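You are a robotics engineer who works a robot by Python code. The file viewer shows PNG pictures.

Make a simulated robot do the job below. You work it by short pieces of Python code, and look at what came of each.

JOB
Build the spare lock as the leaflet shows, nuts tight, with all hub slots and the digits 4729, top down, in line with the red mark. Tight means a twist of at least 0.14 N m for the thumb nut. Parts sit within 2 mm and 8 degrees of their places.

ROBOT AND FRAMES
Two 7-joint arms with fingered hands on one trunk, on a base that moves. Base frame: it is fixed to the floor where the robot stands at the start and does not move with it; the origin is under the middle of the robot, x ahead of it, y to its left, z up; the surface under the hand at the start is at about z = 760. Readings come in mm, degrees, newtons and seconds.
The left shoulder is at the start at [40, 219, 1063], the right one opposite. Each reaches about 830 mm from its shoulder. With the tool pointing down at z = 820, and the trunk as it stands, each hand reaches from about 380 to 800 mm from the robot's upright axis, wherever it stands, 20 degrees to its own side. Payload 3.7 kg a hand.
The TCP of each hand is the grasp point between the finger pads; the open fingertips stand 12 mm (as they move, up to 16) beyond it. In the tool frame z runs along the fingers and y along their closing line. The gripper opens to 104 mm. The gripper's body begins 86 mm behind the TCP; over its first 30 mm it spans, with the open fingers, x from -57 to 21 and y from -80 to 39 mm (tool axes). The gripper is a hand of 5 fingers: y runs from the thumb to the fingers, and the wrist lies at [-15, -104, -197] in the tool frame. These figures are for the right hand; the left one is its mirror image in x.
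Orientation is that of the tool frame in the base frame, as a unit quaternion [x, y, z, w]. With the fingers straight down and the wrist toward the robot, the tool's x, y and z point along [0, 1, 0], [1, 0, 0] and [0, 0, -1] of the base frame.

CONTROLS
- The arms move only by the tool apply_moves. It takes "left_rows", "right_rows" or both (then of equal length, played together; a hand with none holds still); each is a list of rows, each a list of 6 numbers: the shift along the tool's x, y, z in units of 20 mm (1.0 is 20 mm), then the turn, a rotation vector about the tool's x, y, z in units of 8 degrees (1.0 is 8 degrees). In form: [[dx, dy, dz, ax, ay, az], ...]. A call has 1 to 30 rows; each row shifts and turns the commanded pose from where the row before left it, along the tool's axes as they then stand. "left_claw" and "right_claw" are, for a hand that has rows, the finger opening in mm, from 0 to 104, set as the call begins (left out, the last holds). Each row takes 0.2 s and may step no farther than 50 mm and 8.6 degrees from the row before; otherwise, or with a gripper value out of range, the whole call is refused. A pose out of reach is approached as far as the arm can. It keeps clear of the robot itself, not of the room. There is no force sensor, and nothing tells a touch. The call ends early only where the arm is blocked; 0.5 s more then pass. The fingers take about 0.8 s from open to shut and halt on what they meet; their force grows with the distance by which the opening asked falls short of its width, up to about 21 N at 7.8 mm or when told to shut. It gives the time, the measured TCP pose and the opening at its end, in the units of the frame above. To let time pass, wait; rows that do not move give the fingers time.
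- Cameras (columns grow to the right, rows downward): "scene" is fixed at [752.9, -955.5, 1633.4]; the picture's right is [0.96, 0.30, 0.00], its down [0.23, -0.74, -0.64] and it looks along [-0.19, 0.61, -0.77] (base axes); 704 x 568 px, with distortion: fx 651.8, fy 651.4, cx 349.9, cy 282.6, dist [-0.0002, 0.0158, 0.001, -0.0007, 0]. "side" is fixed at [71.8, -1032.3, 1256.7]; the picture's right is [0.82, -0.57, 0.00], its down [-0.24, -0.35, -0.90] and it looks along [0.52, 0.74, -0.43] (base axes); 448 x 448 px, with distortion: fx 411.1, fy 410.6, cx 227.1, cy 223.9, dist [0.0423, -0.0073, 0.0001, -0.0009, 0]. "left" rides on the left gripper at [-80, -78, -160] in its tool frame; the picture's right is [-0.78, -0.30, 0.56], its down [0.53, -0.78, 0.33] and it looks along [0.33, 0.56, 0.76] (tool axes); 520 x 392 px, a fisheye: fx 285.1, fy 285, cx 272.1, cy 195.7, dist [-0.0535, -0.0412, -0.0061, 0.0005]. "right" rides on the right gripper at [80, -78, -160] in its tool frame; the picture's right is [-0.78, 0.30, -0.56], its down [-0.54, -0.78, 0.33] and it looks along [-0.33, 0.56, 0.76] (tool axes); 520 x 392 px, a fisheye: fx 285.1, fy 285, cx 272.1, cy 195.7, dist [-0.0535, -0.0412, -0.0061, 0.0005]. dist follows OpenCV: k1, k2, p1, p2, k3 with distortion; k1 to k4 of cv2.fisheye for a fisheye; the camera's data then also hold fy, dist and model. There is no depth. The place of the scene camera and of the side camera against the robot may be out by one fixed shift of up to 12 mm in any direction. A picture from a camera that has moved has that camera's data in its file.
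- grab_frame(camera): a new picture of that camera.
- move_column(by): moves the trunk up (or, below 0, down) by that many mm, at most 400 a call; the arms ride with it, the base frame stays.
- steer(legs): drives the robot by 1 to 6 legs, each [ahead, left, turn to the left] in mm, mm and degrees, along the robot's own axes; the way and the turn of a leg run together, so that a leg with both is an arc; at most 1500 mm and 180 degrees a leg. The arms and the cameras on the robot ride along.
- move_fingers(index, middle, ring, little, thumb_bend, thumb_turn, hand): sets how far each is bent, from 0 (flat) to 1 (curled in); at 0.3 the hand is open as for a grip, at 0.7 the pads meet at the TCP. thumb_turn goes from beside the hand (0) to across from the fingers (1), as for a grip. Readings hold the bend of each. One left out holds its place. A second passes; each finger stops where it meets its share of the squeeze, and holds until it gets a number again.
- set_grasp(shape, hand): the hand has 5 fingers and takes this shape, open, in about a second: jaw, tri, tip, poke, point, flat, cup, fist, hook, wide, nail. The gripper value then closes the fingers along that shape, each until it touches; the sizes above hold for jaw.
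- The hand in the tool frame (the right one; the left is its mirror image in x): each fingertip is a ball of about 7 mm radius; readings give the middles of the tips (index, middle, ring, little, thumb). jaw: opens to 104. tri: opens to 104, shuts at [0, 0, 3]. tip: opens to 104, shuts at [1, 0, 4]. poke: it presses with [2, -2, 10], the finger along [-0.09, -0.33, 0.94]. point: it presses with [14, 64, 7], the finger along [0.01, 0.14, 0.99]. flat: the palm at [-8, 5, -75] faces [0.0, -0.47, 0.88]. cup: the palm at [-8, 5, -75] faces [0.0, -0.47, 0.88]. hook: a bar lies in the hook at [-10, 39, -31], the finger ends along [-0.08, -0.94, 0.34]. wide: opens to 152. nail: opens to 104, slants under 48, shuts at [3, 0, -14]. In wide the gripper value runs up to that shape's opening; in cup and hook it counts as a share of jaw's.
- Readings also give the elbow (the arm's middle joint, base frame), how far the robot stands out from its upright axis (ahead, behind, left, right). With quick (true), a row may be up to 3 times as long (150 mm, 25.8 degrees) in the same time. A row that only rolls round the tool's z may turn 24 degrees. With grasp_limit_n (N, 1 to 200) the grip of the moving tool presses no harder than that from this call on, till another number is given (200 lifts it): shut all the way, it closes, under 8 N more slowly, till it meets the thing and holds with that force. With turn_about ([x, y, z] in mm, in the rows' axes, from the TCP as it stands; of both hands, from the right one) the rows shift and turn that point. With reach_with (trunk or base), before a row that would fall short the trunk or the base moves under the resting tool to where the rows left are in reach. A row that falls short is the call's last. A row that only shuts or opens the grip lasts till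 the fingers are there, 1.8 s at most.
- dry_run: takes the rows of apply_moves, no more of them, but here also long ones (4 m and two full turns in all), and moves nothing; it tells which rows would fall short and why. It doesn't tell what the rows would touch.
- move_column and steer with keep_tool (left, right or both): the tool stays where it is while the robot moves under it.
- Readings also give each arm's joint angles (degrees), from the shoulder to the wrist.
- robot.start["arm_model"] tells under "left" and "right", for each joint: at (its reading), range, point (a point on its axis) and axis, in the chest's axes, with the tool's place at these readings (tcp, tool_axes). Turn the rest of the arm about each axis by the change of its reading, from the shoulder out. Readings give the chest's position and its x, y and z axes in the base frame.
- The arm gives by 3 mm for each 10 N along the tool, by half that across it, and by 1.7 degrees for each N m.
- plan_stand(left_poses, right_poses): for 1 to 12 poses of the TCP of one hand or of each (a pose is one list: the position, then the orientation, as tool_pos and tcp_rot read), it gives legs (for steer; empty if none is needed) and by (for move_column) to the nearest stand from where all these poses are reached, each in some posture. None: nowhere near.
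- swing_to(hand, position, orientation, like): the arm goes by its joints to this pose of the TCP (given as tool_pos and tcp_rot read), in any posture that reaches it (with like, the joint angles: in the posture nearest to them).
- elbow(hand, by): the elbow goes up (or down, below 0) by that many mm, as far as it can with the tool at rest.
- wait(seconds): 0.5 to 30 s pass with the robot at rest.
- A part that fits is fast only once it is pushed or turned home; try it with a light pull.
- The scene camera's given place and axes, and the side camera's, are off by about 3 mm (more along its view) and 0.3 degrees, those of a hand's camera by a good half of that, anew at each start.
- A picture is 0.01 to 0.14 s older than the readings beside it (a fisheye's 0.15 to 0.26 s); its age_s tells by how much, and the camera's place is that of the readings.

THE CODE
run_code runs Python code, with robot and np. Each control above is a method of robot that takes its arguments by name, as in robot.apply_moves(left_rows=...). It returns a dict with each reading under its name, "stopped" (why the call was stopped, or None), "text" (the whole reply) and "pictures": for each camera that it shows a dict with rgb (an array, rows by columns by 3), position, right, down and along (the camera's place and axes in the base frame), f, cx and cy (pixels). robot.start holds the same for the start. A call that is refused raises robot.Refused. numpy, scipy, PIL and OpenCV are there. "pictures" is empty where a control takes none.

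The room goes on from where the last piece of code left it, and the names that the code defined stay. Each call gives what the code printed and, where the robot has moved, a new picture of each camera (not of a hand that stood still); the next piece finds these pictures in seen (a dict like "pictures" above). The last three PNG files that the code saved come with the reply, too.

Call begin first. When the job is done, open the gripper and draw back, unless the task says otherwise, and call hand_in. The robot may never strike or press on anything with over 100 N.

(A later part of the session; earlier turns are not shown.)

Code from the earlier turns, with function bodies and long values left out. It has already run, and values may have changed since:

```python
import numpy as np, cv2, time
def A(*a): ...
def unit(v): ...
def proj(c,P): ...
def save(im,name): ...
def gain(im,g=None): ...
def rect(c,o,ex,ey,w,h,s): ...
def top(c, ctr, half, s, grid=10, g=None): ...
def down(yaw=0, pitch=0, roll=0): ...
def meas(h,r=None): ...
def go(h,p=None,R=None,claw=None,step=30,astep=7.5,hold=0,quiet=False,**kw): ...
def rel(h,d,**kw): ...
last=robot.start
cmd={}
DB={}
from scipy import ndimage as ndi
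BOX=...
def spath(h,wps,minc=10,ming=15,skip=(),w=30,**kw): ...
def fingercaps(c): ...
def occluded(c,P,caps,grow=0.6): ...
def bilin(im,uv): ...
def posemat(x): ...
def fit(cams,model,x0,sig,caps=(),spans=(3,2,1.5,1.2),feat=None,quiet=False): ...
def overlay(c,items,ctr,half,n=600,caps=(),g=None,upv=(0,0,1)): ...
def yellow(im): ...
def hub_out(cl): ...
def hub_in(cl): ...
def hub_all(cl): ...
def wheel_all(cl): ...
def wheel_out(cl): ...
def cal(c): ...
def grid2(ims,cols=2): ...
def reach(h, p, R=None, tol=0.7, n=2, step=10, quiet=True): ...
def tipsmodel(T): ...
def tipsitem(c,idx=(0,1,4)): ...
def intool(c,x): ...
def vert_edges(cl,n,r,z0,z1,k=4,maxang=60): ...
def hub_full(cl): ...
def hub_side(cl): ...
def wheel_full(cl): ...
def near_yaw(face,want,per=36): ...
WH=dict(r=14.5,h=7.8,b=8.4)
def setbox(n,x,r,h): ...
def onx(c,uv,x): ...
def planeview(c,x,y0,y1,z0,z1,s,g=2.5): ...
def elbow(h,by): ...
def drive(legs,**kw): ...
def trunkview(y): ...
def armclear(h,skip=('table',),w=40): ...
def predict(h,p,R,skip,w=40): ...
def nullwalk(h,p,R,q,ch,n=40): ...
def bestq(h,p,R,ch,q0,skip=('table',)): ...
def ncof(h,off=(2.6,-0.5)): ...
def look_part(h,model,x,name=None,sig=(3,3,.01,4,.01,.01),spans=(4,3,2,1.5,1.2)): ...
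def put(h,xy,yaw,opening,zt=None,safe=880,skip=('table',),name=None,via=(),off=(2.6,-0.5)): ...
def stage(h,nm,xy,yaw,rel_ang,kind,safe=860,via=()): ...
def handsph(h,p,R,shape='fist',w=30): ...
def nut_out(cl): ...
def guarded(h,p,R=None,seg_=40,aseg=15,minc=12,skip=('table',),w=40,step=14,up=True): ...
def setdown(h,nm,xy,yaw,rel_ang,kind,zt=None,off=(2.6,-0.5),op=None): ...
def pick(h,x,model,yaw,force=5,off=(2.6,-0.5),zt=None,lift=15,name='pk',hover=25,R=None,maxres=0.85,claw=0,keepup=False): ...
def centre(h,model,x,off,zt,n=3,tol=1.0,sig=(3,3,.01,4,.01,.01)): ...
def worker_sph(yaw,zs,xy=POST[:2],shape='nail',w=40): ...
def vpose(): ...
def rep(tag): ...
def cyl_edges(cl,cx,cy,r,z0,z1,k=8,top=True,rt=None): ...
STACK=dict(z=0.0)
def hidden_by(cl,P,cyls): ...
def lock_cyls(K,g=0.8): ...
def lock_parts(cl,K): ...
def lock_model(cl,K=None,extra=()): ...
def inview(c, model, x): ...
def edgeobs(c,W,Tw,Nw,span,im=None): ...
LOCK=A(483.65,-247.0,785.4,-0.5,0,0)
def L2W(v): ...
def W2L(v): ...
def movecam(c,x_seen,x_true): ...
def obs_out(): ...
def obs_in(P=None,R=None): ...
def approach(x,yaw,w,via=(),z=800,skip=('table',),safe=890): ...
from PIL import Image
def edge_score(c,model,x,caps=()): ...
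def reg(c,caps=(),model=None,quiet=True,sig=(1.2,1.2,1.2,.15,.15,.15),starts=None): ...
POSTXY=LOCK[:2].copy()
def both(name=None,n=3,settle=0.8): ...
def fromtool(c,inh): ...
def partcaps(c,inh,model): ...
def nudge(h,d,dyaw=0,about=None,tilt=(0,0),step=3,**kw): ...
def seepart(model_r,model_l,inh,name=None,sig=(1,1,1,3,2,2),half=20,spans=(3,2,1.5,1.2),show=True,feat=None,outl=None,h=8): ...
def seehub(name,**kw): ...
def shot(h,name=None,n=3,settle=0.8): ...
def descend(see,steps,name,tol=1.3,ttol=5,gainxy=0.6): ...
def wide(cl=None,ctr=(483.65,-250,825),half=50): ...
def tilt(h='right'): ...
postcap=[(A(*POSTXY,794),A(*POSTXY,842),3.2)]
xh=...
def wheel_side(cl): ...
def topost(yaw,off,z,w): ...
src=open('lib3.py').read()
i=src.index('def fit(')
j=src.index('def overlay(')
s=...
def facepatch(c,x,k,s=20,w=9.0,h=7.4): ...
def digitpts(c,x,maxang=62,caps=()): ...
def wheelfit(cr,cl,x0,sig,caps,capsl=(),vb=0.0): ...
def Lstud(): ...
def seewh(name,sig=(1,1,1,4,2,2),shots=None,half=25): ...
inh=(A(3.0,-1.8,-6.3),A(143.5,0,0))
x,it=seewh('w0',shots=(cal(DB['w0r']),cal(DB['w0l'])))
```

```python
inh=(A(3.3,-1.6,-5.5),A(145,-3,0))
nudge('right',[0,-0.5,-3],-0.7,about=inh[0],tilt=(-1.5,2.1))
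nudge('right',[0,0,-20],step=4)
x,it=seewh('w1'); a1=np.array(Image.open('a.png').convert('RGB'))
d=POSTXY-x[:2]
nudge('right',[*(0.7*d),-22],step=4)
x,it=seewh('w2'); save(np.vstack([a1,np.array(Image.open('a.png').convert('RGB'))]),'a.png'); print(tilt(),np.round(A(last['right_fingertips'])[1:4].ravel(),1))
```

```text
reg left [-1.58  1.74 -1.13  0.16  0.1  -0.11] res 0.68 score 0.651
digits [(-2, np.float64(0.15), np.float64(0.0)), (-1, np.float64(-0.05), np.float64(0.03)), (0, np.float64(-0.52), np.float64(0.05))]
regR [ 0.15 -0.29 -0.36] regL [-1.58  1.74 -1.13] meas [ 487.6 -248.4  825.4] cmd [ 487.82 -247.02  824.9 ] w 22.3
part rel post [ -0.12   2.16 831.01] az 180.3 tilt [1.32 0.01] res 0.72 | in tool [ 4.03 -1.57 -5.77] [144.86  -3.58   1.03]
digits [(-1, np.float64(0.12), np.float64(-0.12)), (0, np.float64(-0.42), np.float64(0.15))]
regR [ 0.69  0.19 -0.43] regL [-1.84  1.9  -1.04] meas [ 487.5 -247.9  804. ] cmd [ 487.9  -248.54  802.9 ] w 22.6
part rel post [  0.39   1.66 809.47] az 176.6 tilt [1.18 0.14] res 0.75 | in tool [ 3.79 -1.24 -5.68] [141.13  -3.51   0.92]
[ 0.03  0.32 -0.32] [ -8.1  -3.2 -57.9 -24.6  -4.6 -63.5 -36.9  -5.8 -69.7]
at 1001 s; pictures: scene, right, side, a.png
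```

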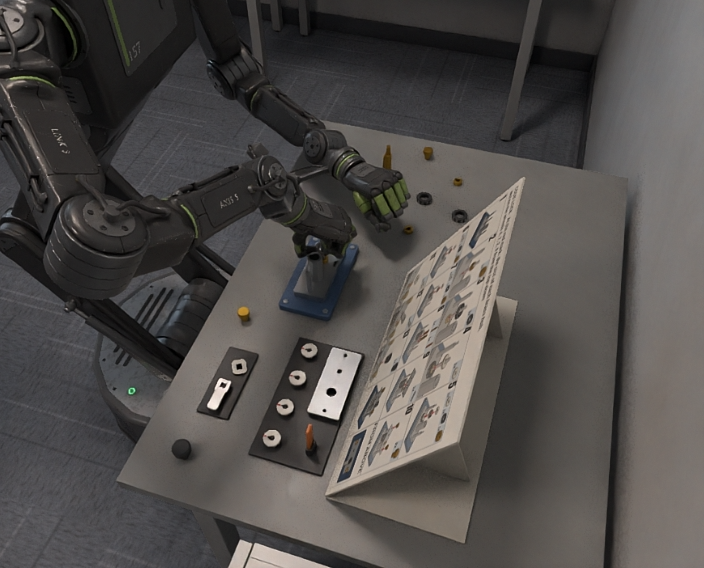

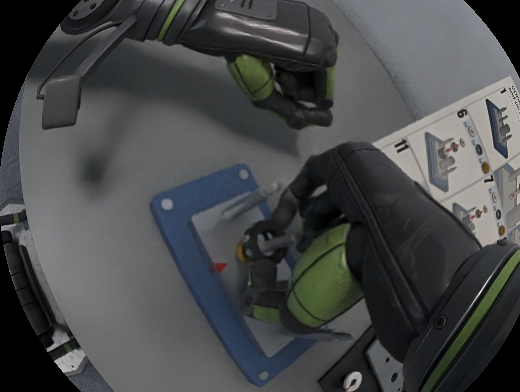

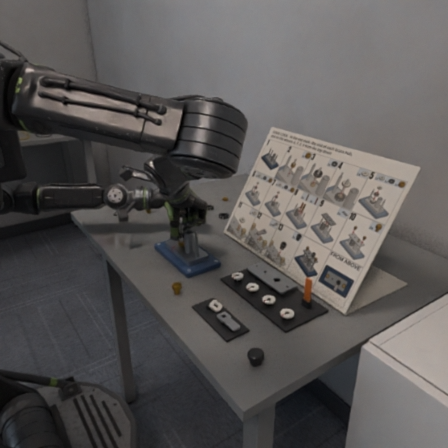

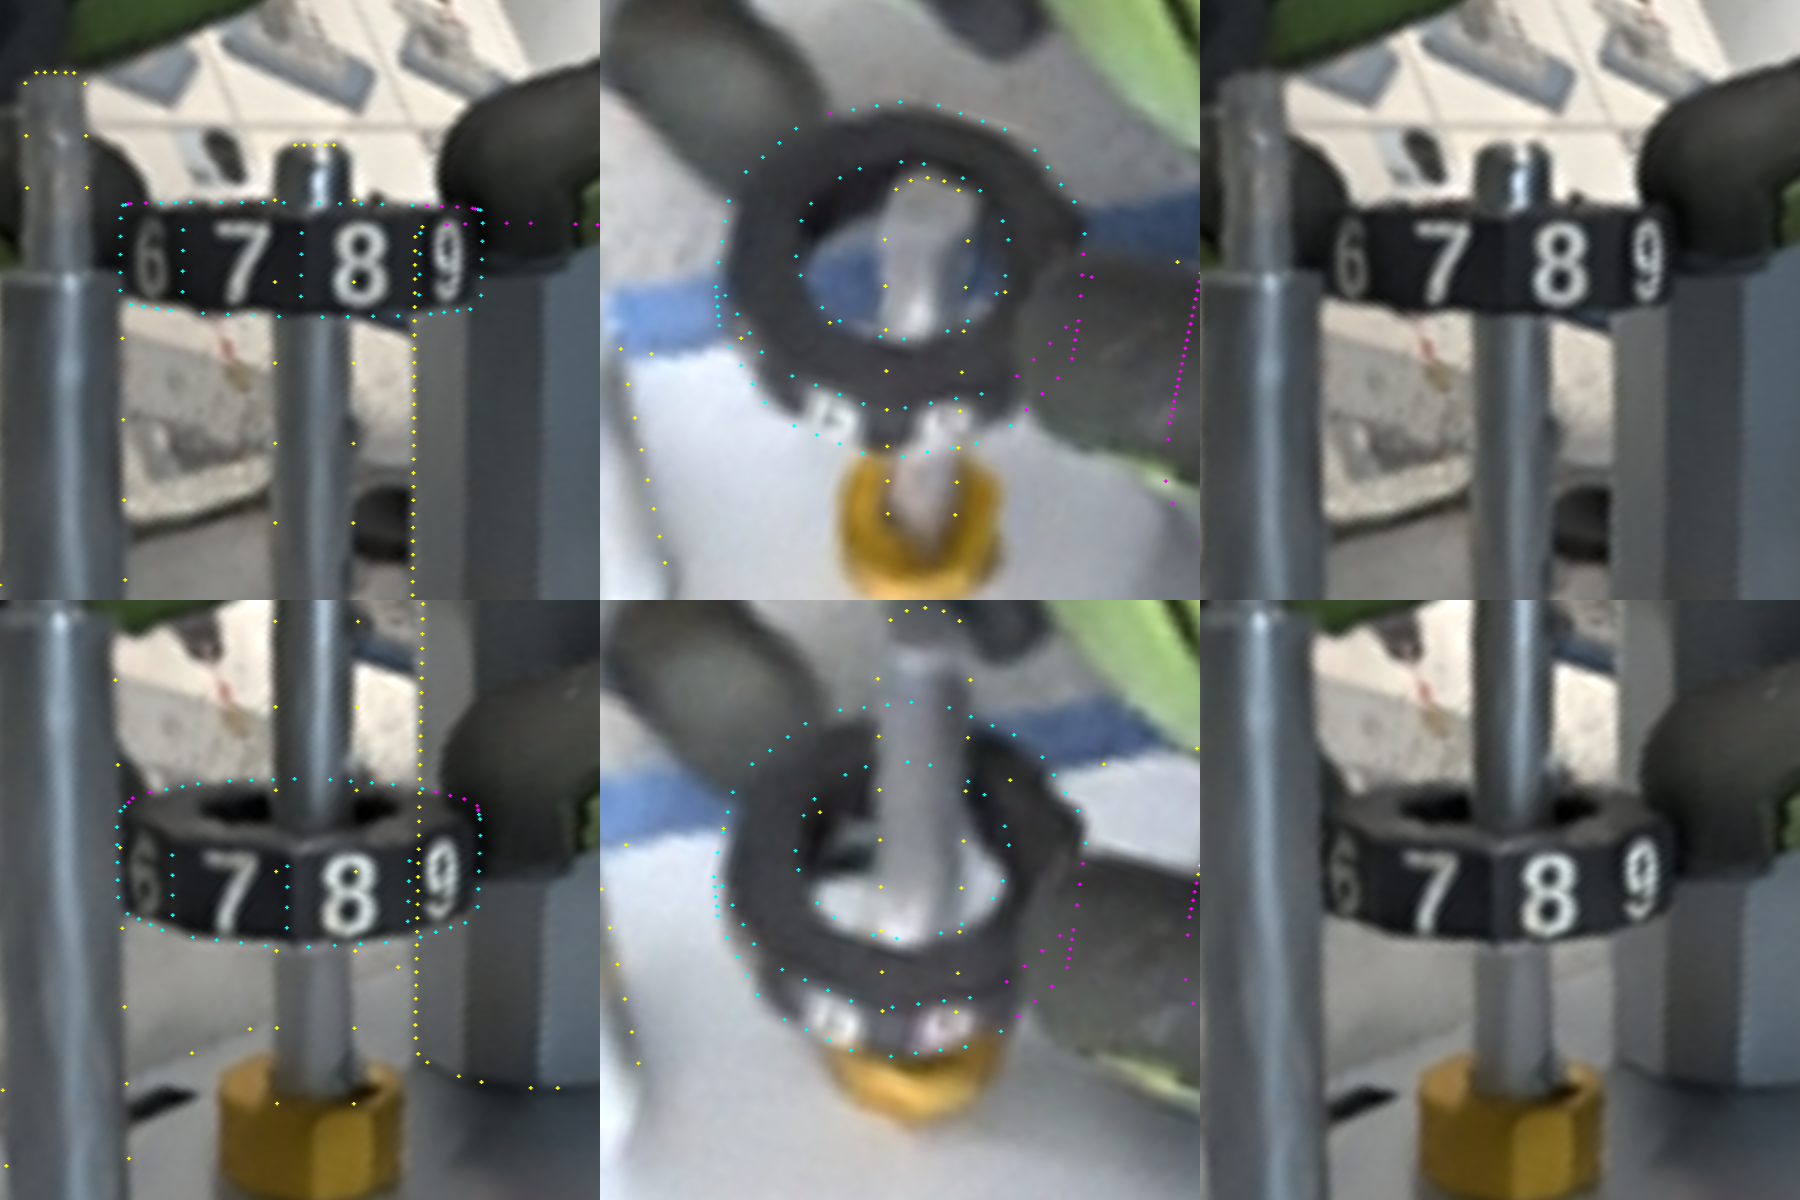

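```python
WH['r']=14.3
inh=(A(3.8,-1.4,-5.7),A(144,-3.4,0.8))
nudge('right',[-0.2,-1.6,-9],0.5,step=3)
x,it=seewh('w3'); a1=np.array(Image.open('a.png').convert('RGB'))
d=xh[:2]-x[:2]; print(d)
nudge('right',[*(0.7*d),795.3-x[2]],step=2)
x,it=seewh('w4'); save(np.vstack([a1,np.array(Image.open('a.png').convert('RGB'))]),'a.png'); print(tilt(),np.round(A(last['right_fingertips'])[1:4].ravel(),1))
```

```text
digits [(-1, np.float64(0.03), np.float64(-0.05)), (0, np.float64(0.03), np.float64(0.03))]
regR [ 0.29 -0.12 -0.28] regL [-1.59  1.68 -1.13] meas [ 485.7 -249.7  794.1] cmd [ 487.72 -250.12  793.9 ] w 22.5
part rel post [ -0.45   0.57 800.96] az 181.7 tilt [ 1.72 -2.21] res 0.55 | in tool [ 4.27 -0.67 -5.99] [145.59  -5.78  -0.06]
[ 0.62 -0.41]
digits [(-2, np.float64(0.03), np.float64(0.0))]
regR [-0.66 -0.45  0.25] regL [-1.57  1.73 -1.02] meas [ 486.4 -249.9  789.8] cmd [ 488.15 -250.41  788.24] w 22.5
part rel post [ -1.7    0.24 796.7 ] az 178.0 tilt [-2.42  3.47] res 0.56 | in tool [ 4.89 -2.41 -6.88] [141.84   1.15   0.03]
[-0.21  0.58 -0.2 ] [ -8.1  -3.2 -57.9 -24.6  -4.6 -63.5 -36.9  -5.8 -69.7]
at 1006 s; pictures: scene, right, side, a.png
```

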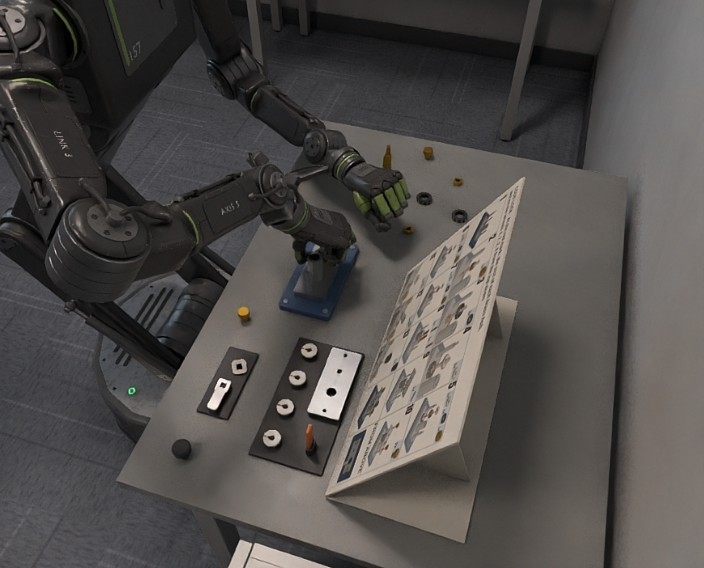

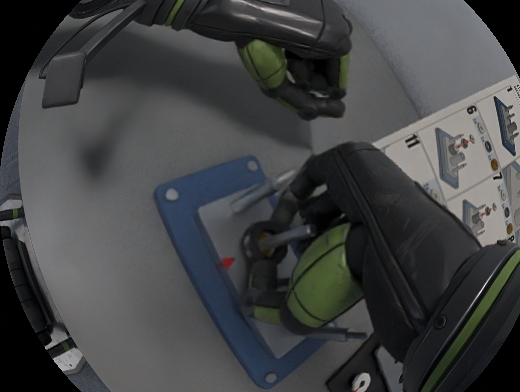

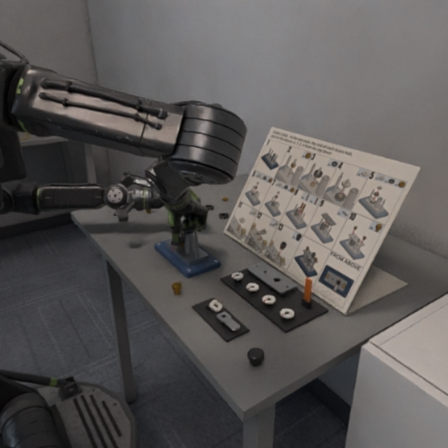

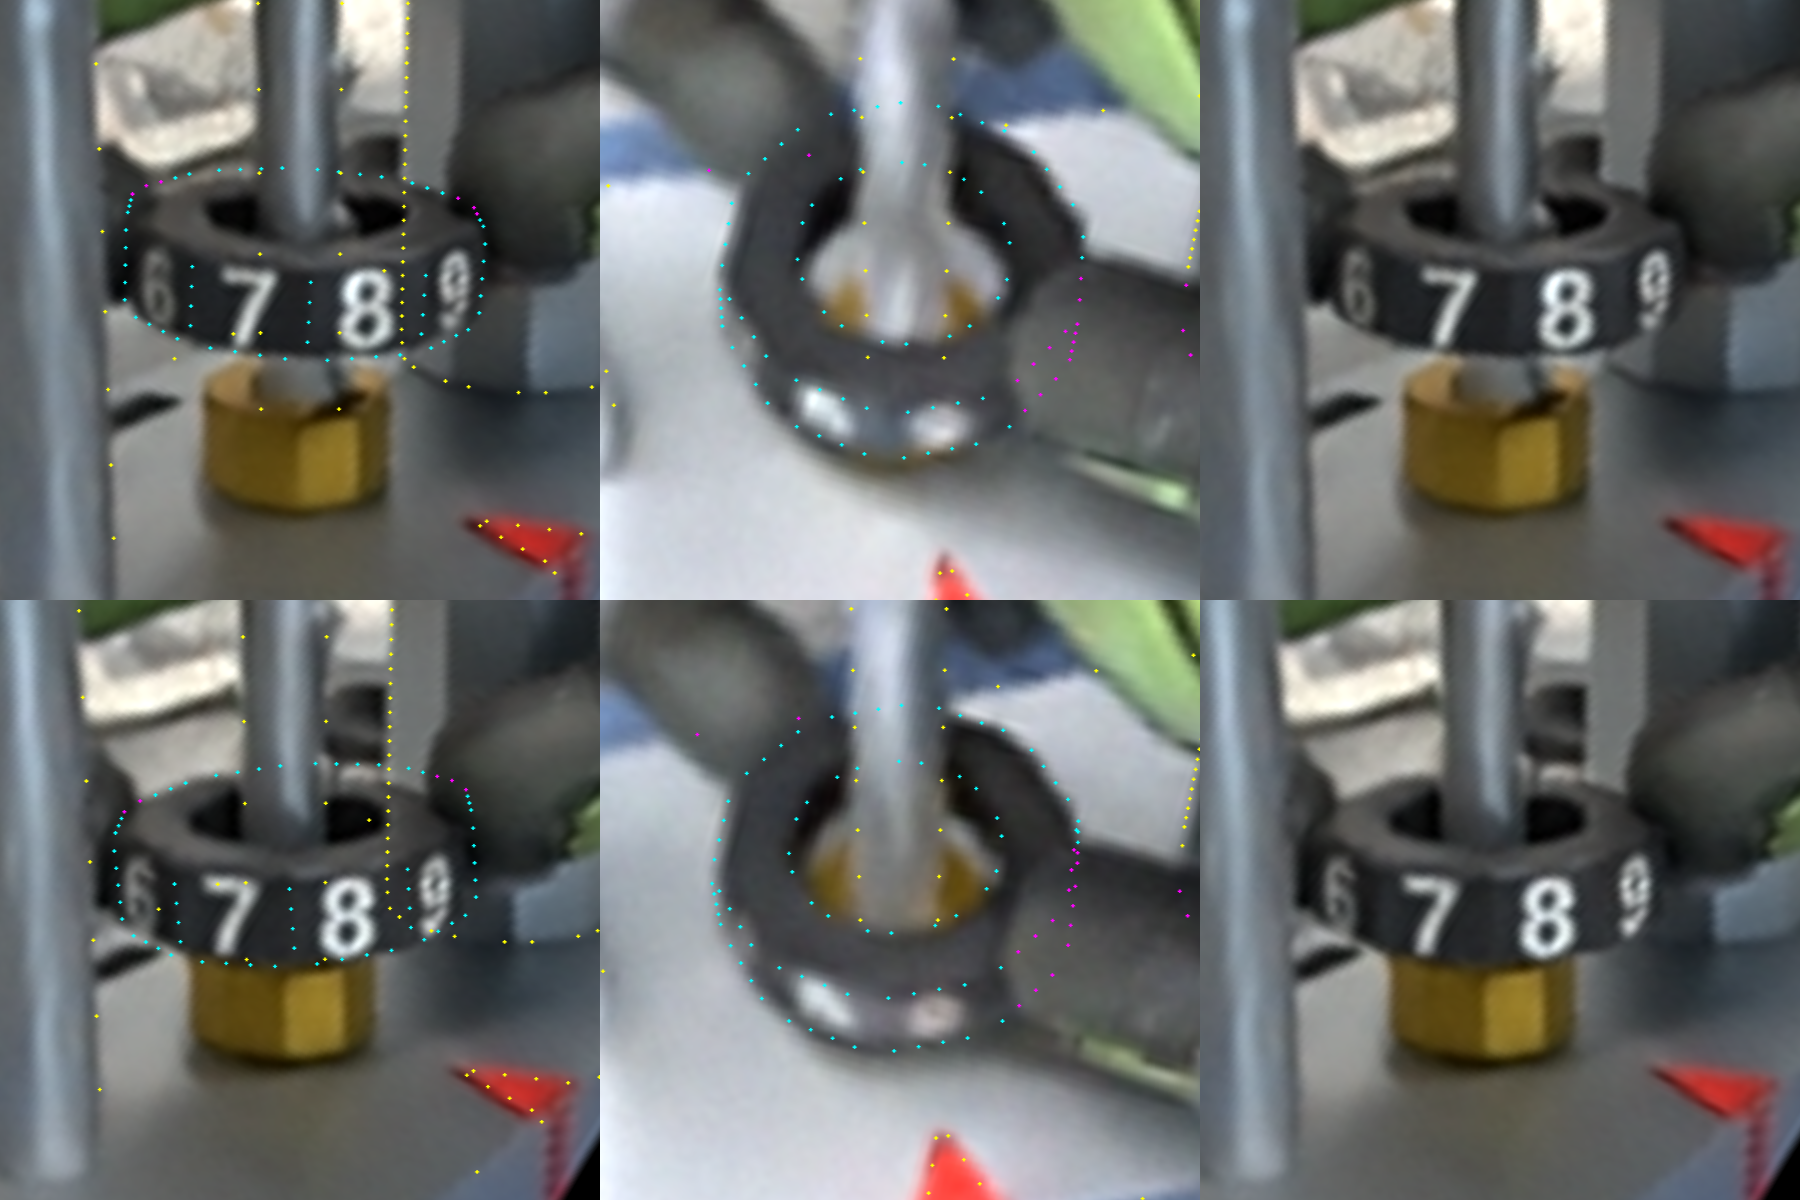

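```python
def digitpts(c,x,maxang=62,caps=()):
    out=[]; ims=[]; hh=9.6
    for k in range(-5,5):
        im,o,t,up,n=facepatch(c,x,k,h=hh); d=c['position']-o; ang=np.degrees(np.arccos(n[:2]@unit(d[:2])))
        if ang>maxang or occluded(c,np.array([o-2*t+.5*n,o+2*t+.5*n]),caps,grow=0).any(): continue
        g=im.astype(np.float32).mean(-1); H,W=g.shape; inner=g[40:-40,25:-25]; lo=np.percentile(inner,15); hi=np.percentile(inner,96)
        if hi-lo<12: continue
        for th in (0.45,0.6,0.7):
            lab,nl=ndi.label(g>lo+th*(hi-lo)); m=np.zeros_like(g,bool)
            for q in range(1,nl+1):
                yy,xx=np.nonzero(lab==q)
                if len(yy)>150 and yy.min()>0 and yy.max()<H-1 and xx.min()>0 and xx.max()<W-1 and abs(yy.mean()-H/2)<60: m|=lab==q
            if m.sum()<500: continue
            yy,xx=np.nonzero(m); u=((xx.min()+xx.max())/2+.5)/20-4.5; v=hh/2-((yy.min()+yy.max())/2+.5)/20
            if not 5<(yy.max()-yy.min())/20<7.2: continue
            out.append((k,proj(c,(o+t*u+up*v)[None])[0],float(u),float(v),ang)); ims.append(gain(im)); break
    return out,ims
def wheelfit(cr,cl,x0,sig,caps,capsl=(),vb=0.0):
    m=lambda c_:(wheel_all if c_[2]>100 else wheel_out)(c_); x0=A(x0); sig=A(sig)
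    x=fit([cr,cl],m,x0,sig*A(1,1,1,.1,.3,.3),caps=list(caps),spans=(3,2),quiet=True)
    for it in range(2):
        D,ims=digitpts(cl,x,caps=capsl)
        def ex(y):
            p,R=posemat(y); r=[(y-x0)/sig]
            for k,uv,u,v,ang in D:
                a=np.radians(36*k); r.append((proj(cl,(p+R@A(np.cos(a)*WH['r'],np.sin(a)*WH['r'],WH['h']/2+vb))[None])[0]-uv)/0.15)
            return np.concatenate(r)
        x=fit([cr,cl],m,x,sig*5,caps=list(caps),spans=(1.5,1.2),quiet=True,extra=ex)
    D,ims=digitpts(cl,x,caps=capsl); print('digits',[(k,round(u,2),round(v,2)) for k,uv,u,v,ang in D])
    return x
inh=(A(4.0,-1.4,-5.9),A(144,-3.2,0.4))
for n in ['w1','w2','w3','w4']: x,it=seewh(n,sig=(.8,.8,.8,2,.6,.6),shots=(cal(DB[n+'r']),cal(DB[n+'l'])))
nudge('right',[0.4,0,-5],step=1.7)
x,it=seewh('w5',sig=(.8,.8,.8,2,1,1)); print(tilt(),np.round(A(last['right_fingertips']).ravel(),1))
```

```text
reg left [-1.56  1.73 -1.14  0.16  0.1  -0.11] res 0.68 score 0.650
digits [(-2, 0.08, 0.0), (-1, 0.05, 0.02), (0, -0.35, 0.05)]
regR [ 0.15 -0.28 -0.37] regL [-1.56  1.73 -1.14] meas [ 486.4 -249.9  789.8] cmd [ 488.15 -250.41  788.24] w 22.5
part rel post [ -0.35   2.12 831.1 ] az 179.5 tilt [ 1.03 -0.23] res 0.60 | in tool [ 4.14 -1.78 -5.84] [144.    -3.61   0.65]
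digits [(-2, 0.03, -0.05), (-1, 0.0, -0.03), (0, -0.38, 0.15)]
regR [ 0.69  0.19 -0.43] regL [-1.78  1.87 -1.06] meas [ 486.4 -249.9  789.8] cmd [ 488.15 -250.41  788.24] w 22.5
part rel post [  0.24   1.57 809.45] az 176.8 tilt [0.41 0.21] res 0.65 | in tool [ 3.8  -1.41 -5.65] [141.24  -3.     0.33]
digits [(-3, -0.03, -0.03), (-2, 0.08, -0.05), (-1, 0.03, 0.0), (0, -0.05, -0.05)]
regR [ 0.29 -0.12 -0.28] regL [-1.59  1.68 -1.13] meas [ 486.4 -249.9  789.8] cmd [ 488.15 -250.41  788.24] w 22.5
part rel post [ -0.71   0.42 800.6 ] az 181.0 tilt [ 1.05 -0.15] res 0.59 | in tool [ 4.3  -0.94 -5.6 ] [144.92  -3.72   0.62]
digits [(-2, 0.03, 0.1), (-1, 0.03, -0.03), (0, -0.25, 0.08)]
regR [-0.66 -0.45  0.25] regL [-1.58  1.77 -1.04] meas [ 486.4 -249.9  789.8] cmd [ 488.15 -250.41  788.24] w 22.5
part rel post [ -0.56   0.4  795.84] az 180.1 tilt [1.09 0.15] res 0.53 | in tool [ 4.35 -1.35 -6.08] [143.96  -3.6    0.91]
digits [(-2, 0.0, 0.0), (-1, -0.03, 0.0), (0, -0.17, 0.1)]
regR [-0.08  0.57 -0.26] regL [-1.25  1.54 -1.15] meas [ 486.8 -248.9  783.6] cmd [ 488.55 -250.41  783.24] w 23.1
part rel post [  0.22  -0.44 789.76] az 182.4 tilt [0.34 0.97] res 0.48 | in tool [ 3.73 -1.42 -6.17] [146.27  -2.63   0.78]
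[-0.22  0.58 -0.31] [  2.9  19.3 -13.4  -8.1  -3.2 -57.9 -24.6  -4.6 -63.5 -36.9  -5.8 -69.7   1.  -20.3 -14.6]
at 1008 s; pictures: scene, right, side, a.png
```

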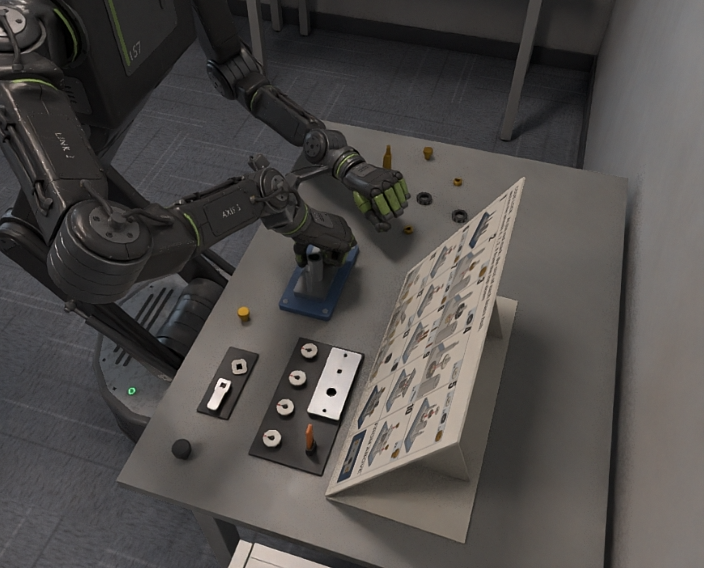

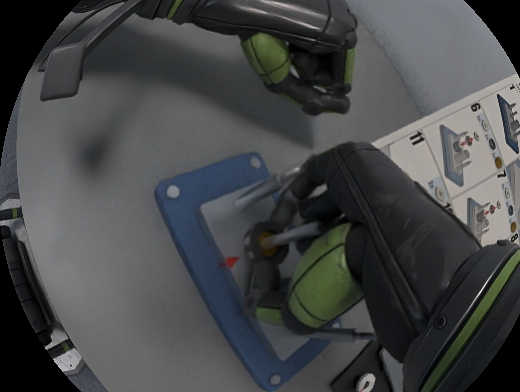

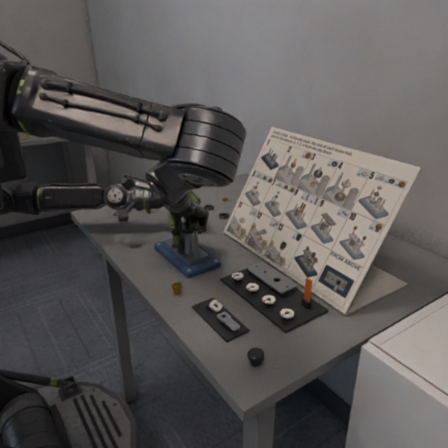

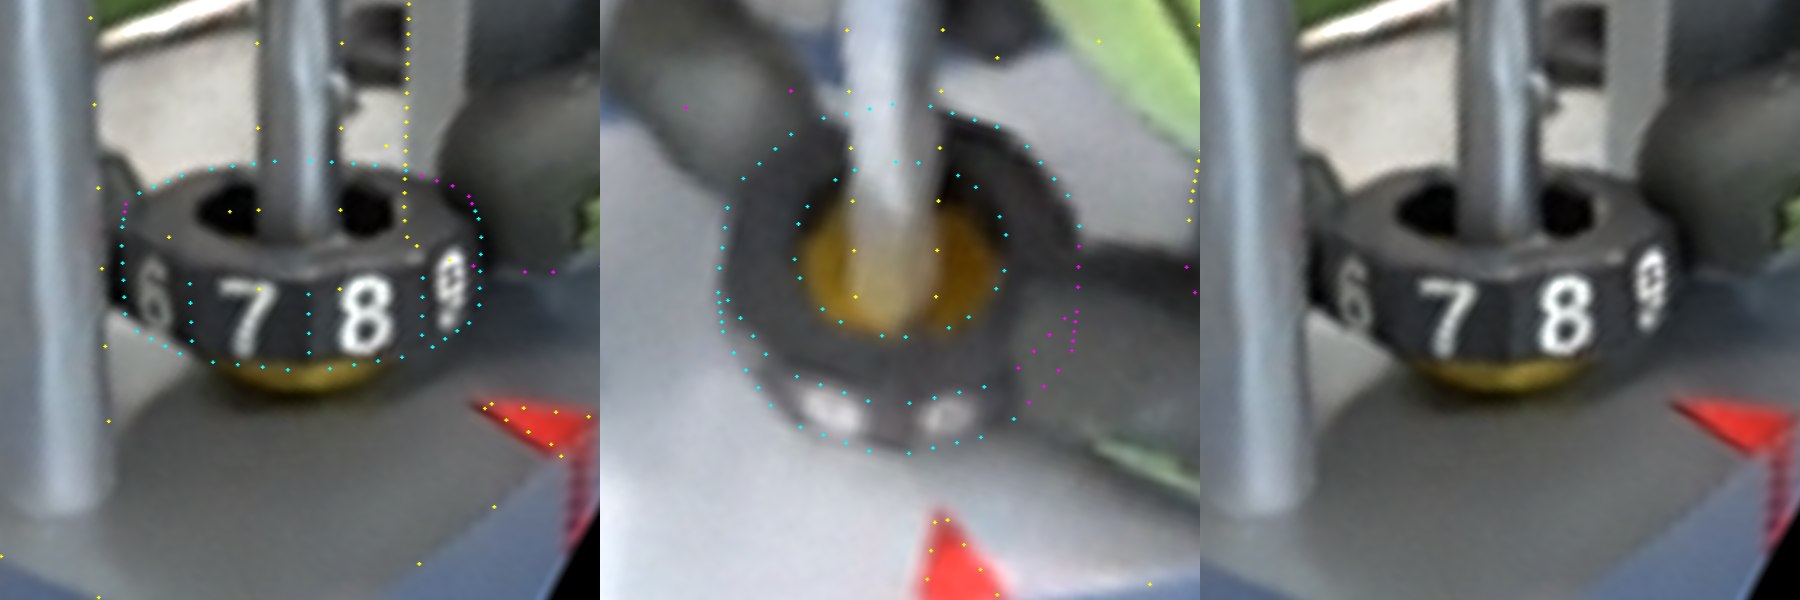

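```python
nudge('right',[0,0.2,-4.3],-1.0,about=inh[0],step=1.5)
x,it=seewh('w6',sig=(.8,.8,.8,2,1,1)); a1=np.array(Image.open('a.png').convert('RGB'))
if x[2]<787:
    go('right',claw=33,hold=3)
    rel('right',[0,0,20],step=4,quiet=True); rel('right',[0,0,55],step=8)
    cr,cl=both('j1',n=5); cr=reg(cr,caps=fingercaps(cr)); cl=reg(cl)
    cr['caps']=postcap; cl['caps']=postcap+Lstud()
    xw=wheelfit(cr,cl,A(*POSTXY,785.2,180,0,0),(.6,.6,.5,5,.3,.3),fingercaps(cr),Lstud()); print(xw)
    save(np.vstack([a1,np.hstack([overlay(cl,[(wheel_side,xw)],xw[:3]+A(0,0,4),22,600,postcap),overlay(cr,[(wheel_all,xw),(hub_in,A(*xh[:3],xh[3],0,0),(255,0,0))],xw[:3]+A(0,0,4),25,600,postcap),overlay(cl,[],xw[:3]+A(0,0,4),22,600)])]),'a.png')
```

```text
digits [(-3, -0.2, -0.1), (-2, 0.03, 0.1), (-1, 0.08, -0.03), (0, -0.17, 0.0)]
regR [ 0.39 -0.68  0.06] regL [-1.26  1.5  -0.99] meas [ 487.2 -251.1  780.3] cmd [ 488.5  -250.26  778.94] w 22.8
part rel post [  0.14   0.2  785.77] az 180.1 tilt [ 3.65 -1.17] res 0.72 | in tool [ 4.66 -1.21 -5.41] [144.89  -6.37   2.39]
right at [ 487.1 -251.2  780.1] err [-1.4  -0.94  1.16] [-0.38  0.53  0.03] w 31.8 t 1011.5
right at [ 487.1 -250.4  854.2] err [-1.4  -0.14  0.26] [-0.18  0.42 -0.12] w 32.1 t 1014.8
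digits [(-3, -0.1, 0.02), (-2, 0.08, 0.05), (-1, 0.0, 0.0), (0, 0.1, -0.08)]
[ 484.02 -247.53  784.96  179.58    0.29   -0.05]
at 1016 s; pictures: scene, right, side, a.png
```

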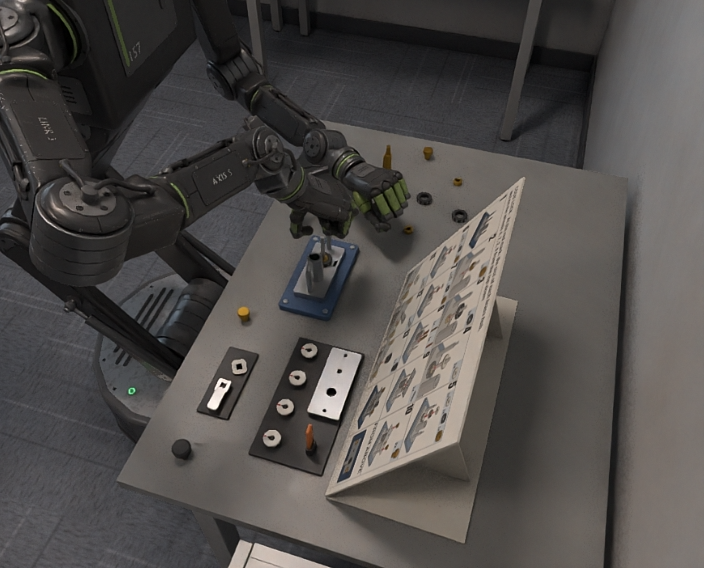

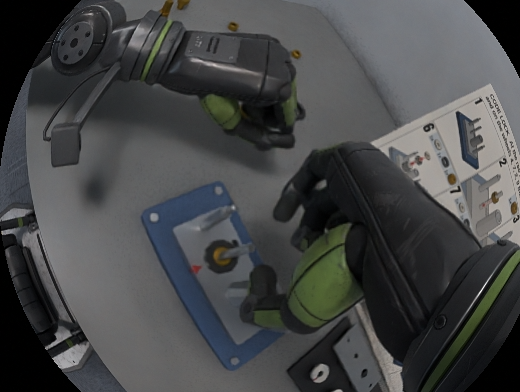

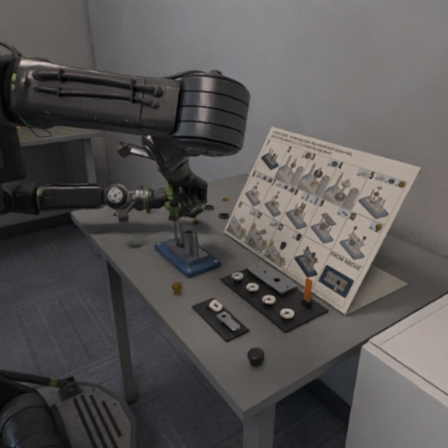

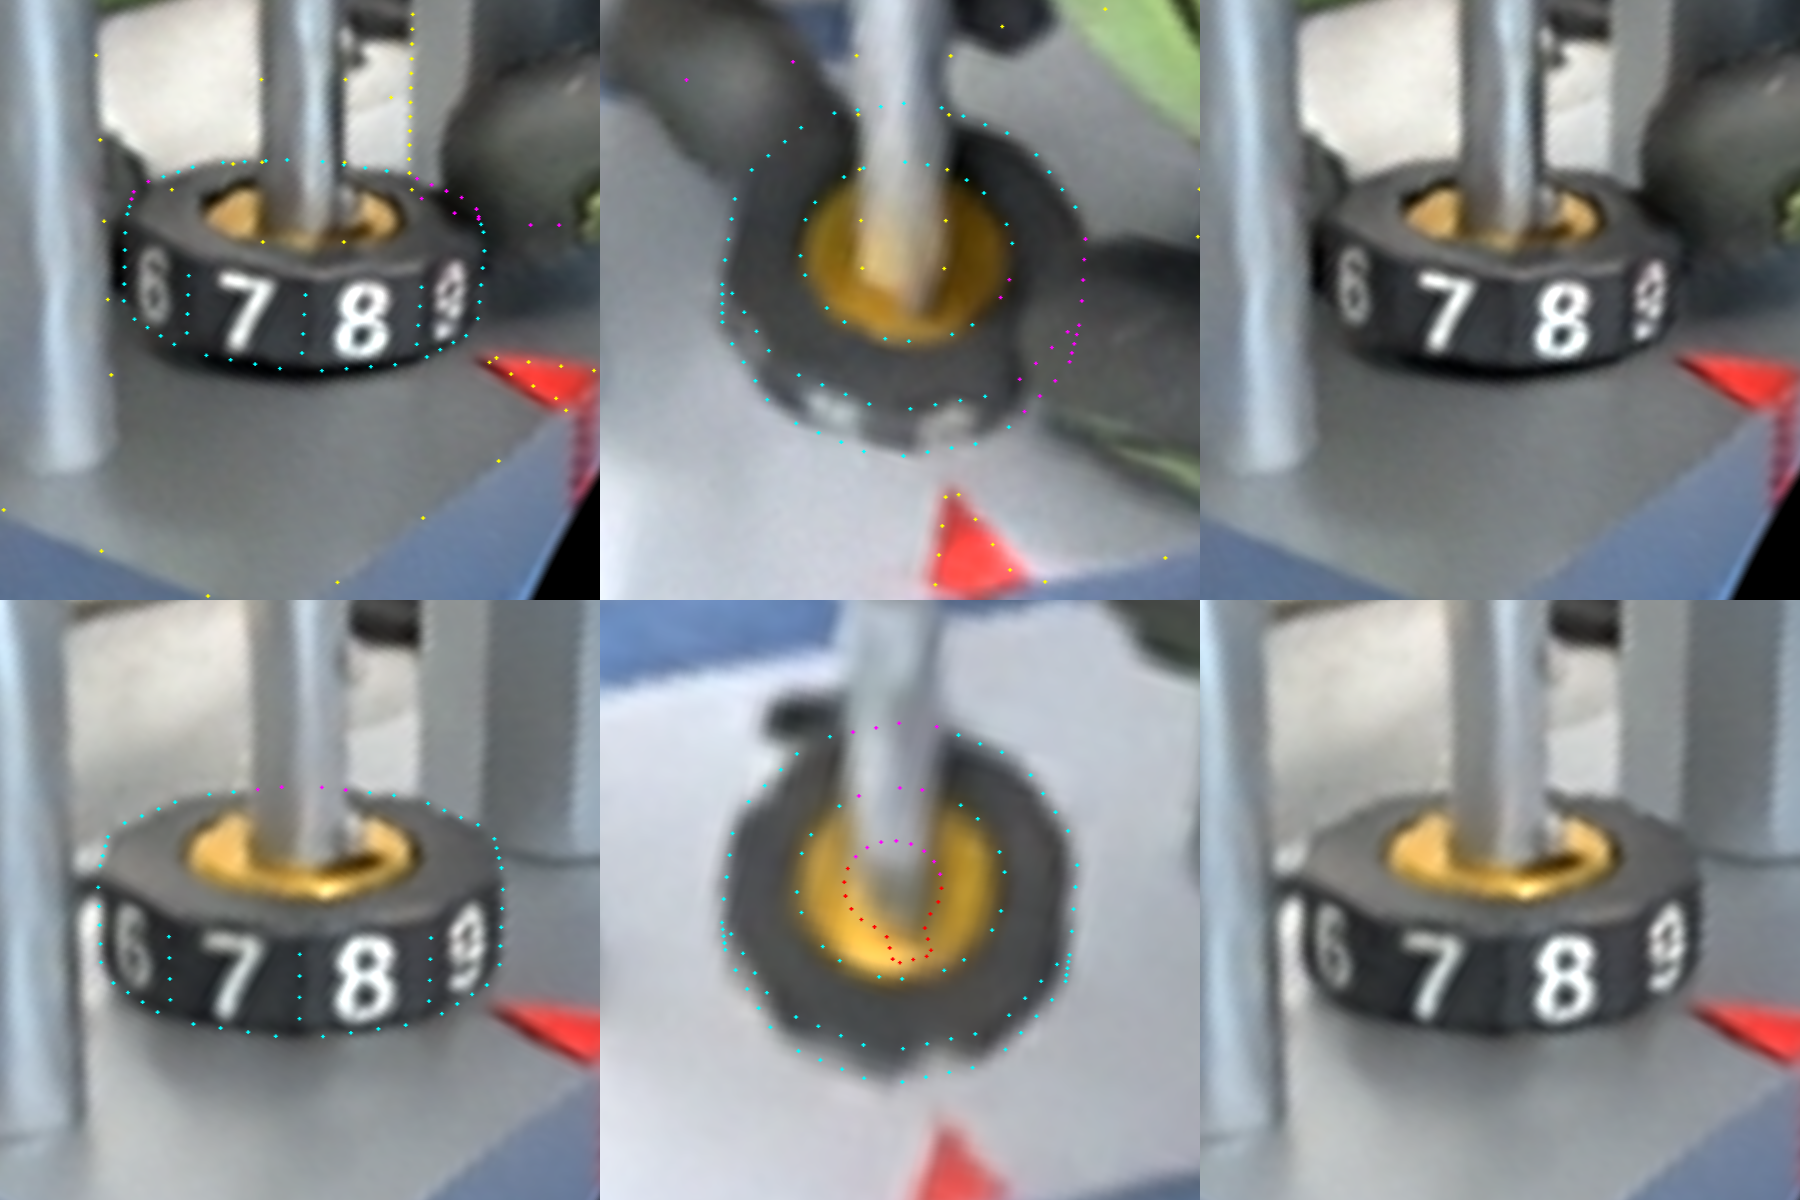

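```python
STACK['z']=8.0
def toolside(cl,cr,half=60,s=8,zc=-20):
    p,R=cr['tool']; o=p+R@A(2.6,0,zc); ex=-R[:,1]; ey=R[:,2]
    im=gain(rect(cl,o-ex*half-ey*half/2,ex,ey,2*half,half,s)).copy()
    for y in range(-50,51,10):
        for z in range(-40,10,5): cv2.circle(im,(int((half-y)*s),int((z-zc+half/2)*s)),2 if (y==0 or z==0) else 1,(255,0,0) if (y==0 or z==0) else (0,255,255),-1)
    return im
ims=[]
for n in ['w0','j1']:
    cr=reg(cal(DB[n+'r']),caps=fingercaps(cal(DB[n+'r']))); cl=reg(cal(DB[n+'l'])); ims.append(toolside(cl,cr,60,14))
save(np.vstack(ims),'a.png')
```

```text
at 1016 s; pictures: a.png
```

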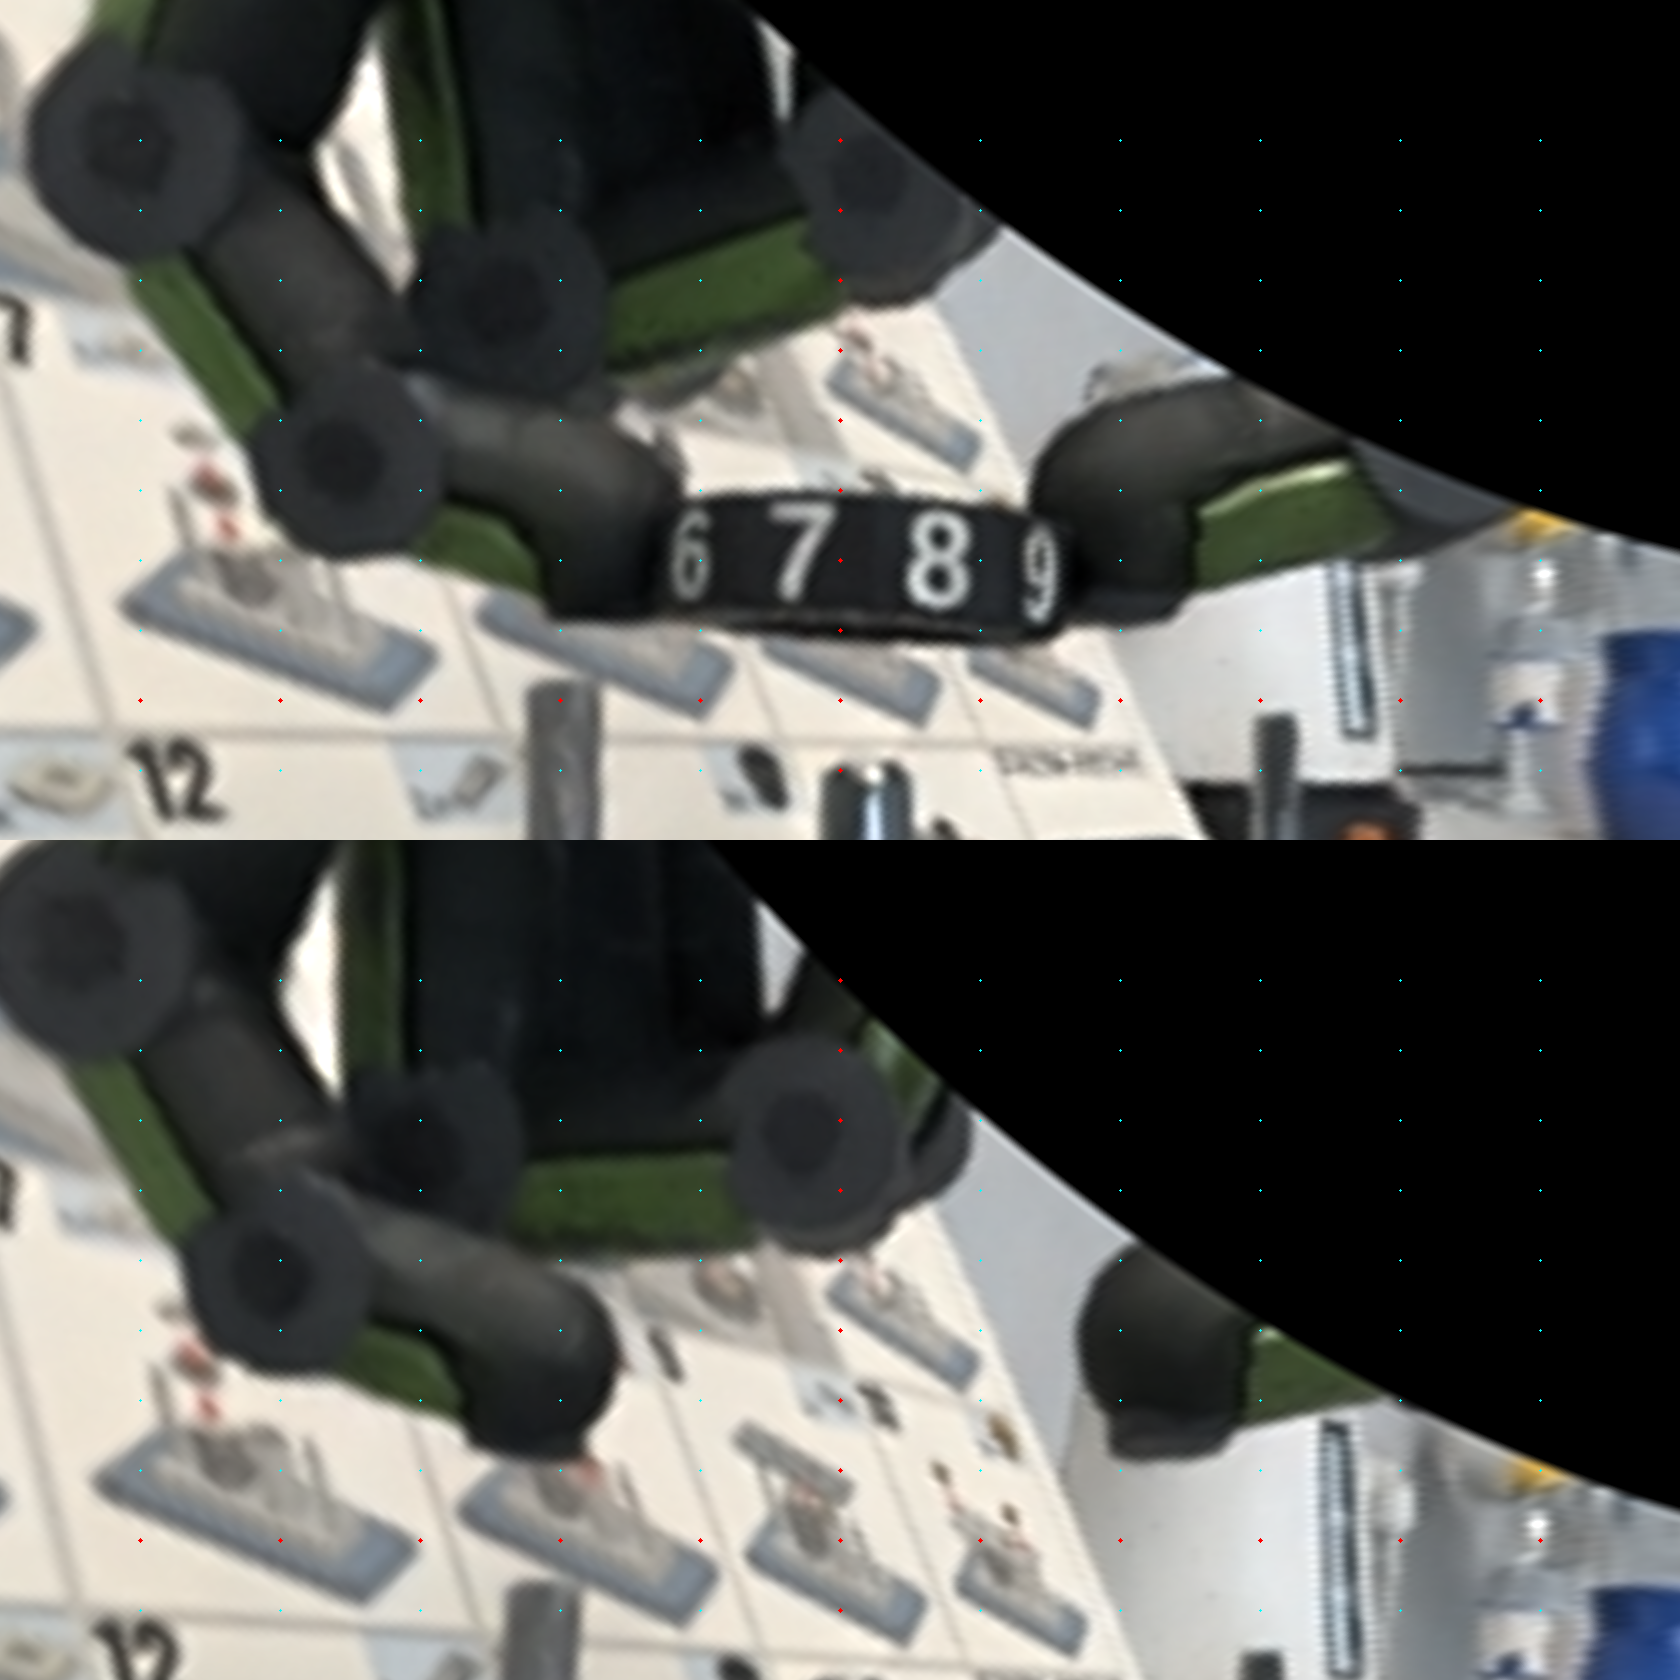

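```python
SP=[A(519.0,-423.6),A(518.5,-475.4),A(518.1,-527.4),A(517.6,-579.4)]
R=down(36); p=A(*SP[0],800)-R@A(2.8,-1.2,0)
go('right',claw=36,hold=1,quiet=True)
spath('right',[(A(*cmd['right'][0][:2],885),R),(A(*p[:2],885),R),(p+A(0,0,12),R)],step=20,w=36,skip=('table',))
c1=cal(shot('right','s0',n=5))
rel('right',[0,0,-22],step=8)
c=cal(shot('right','s1',n=5))
save(np.hstack([top(c,A(*SP[0],777.5),30,14,grid=5),overlay(c,[],A(*SP[0],775),45,840)]),'a.png')
```

```text
clear 30 lock, gap 48; every row is in reach
right at [ 522.3 -426.3  811.9] err [ 0.68 -1.14 -0.1 ] [ 0.05  0.36 -0.26] w 34.6 t 1020.1
right at [ 519.9 -426.1  791.2] err [-1.72 -0.94  1.2 ] [ 0.    0.26 -0.26] w 34.6 t 1021.8
at 1023 s; pictures: scene, right, side, a.png
```

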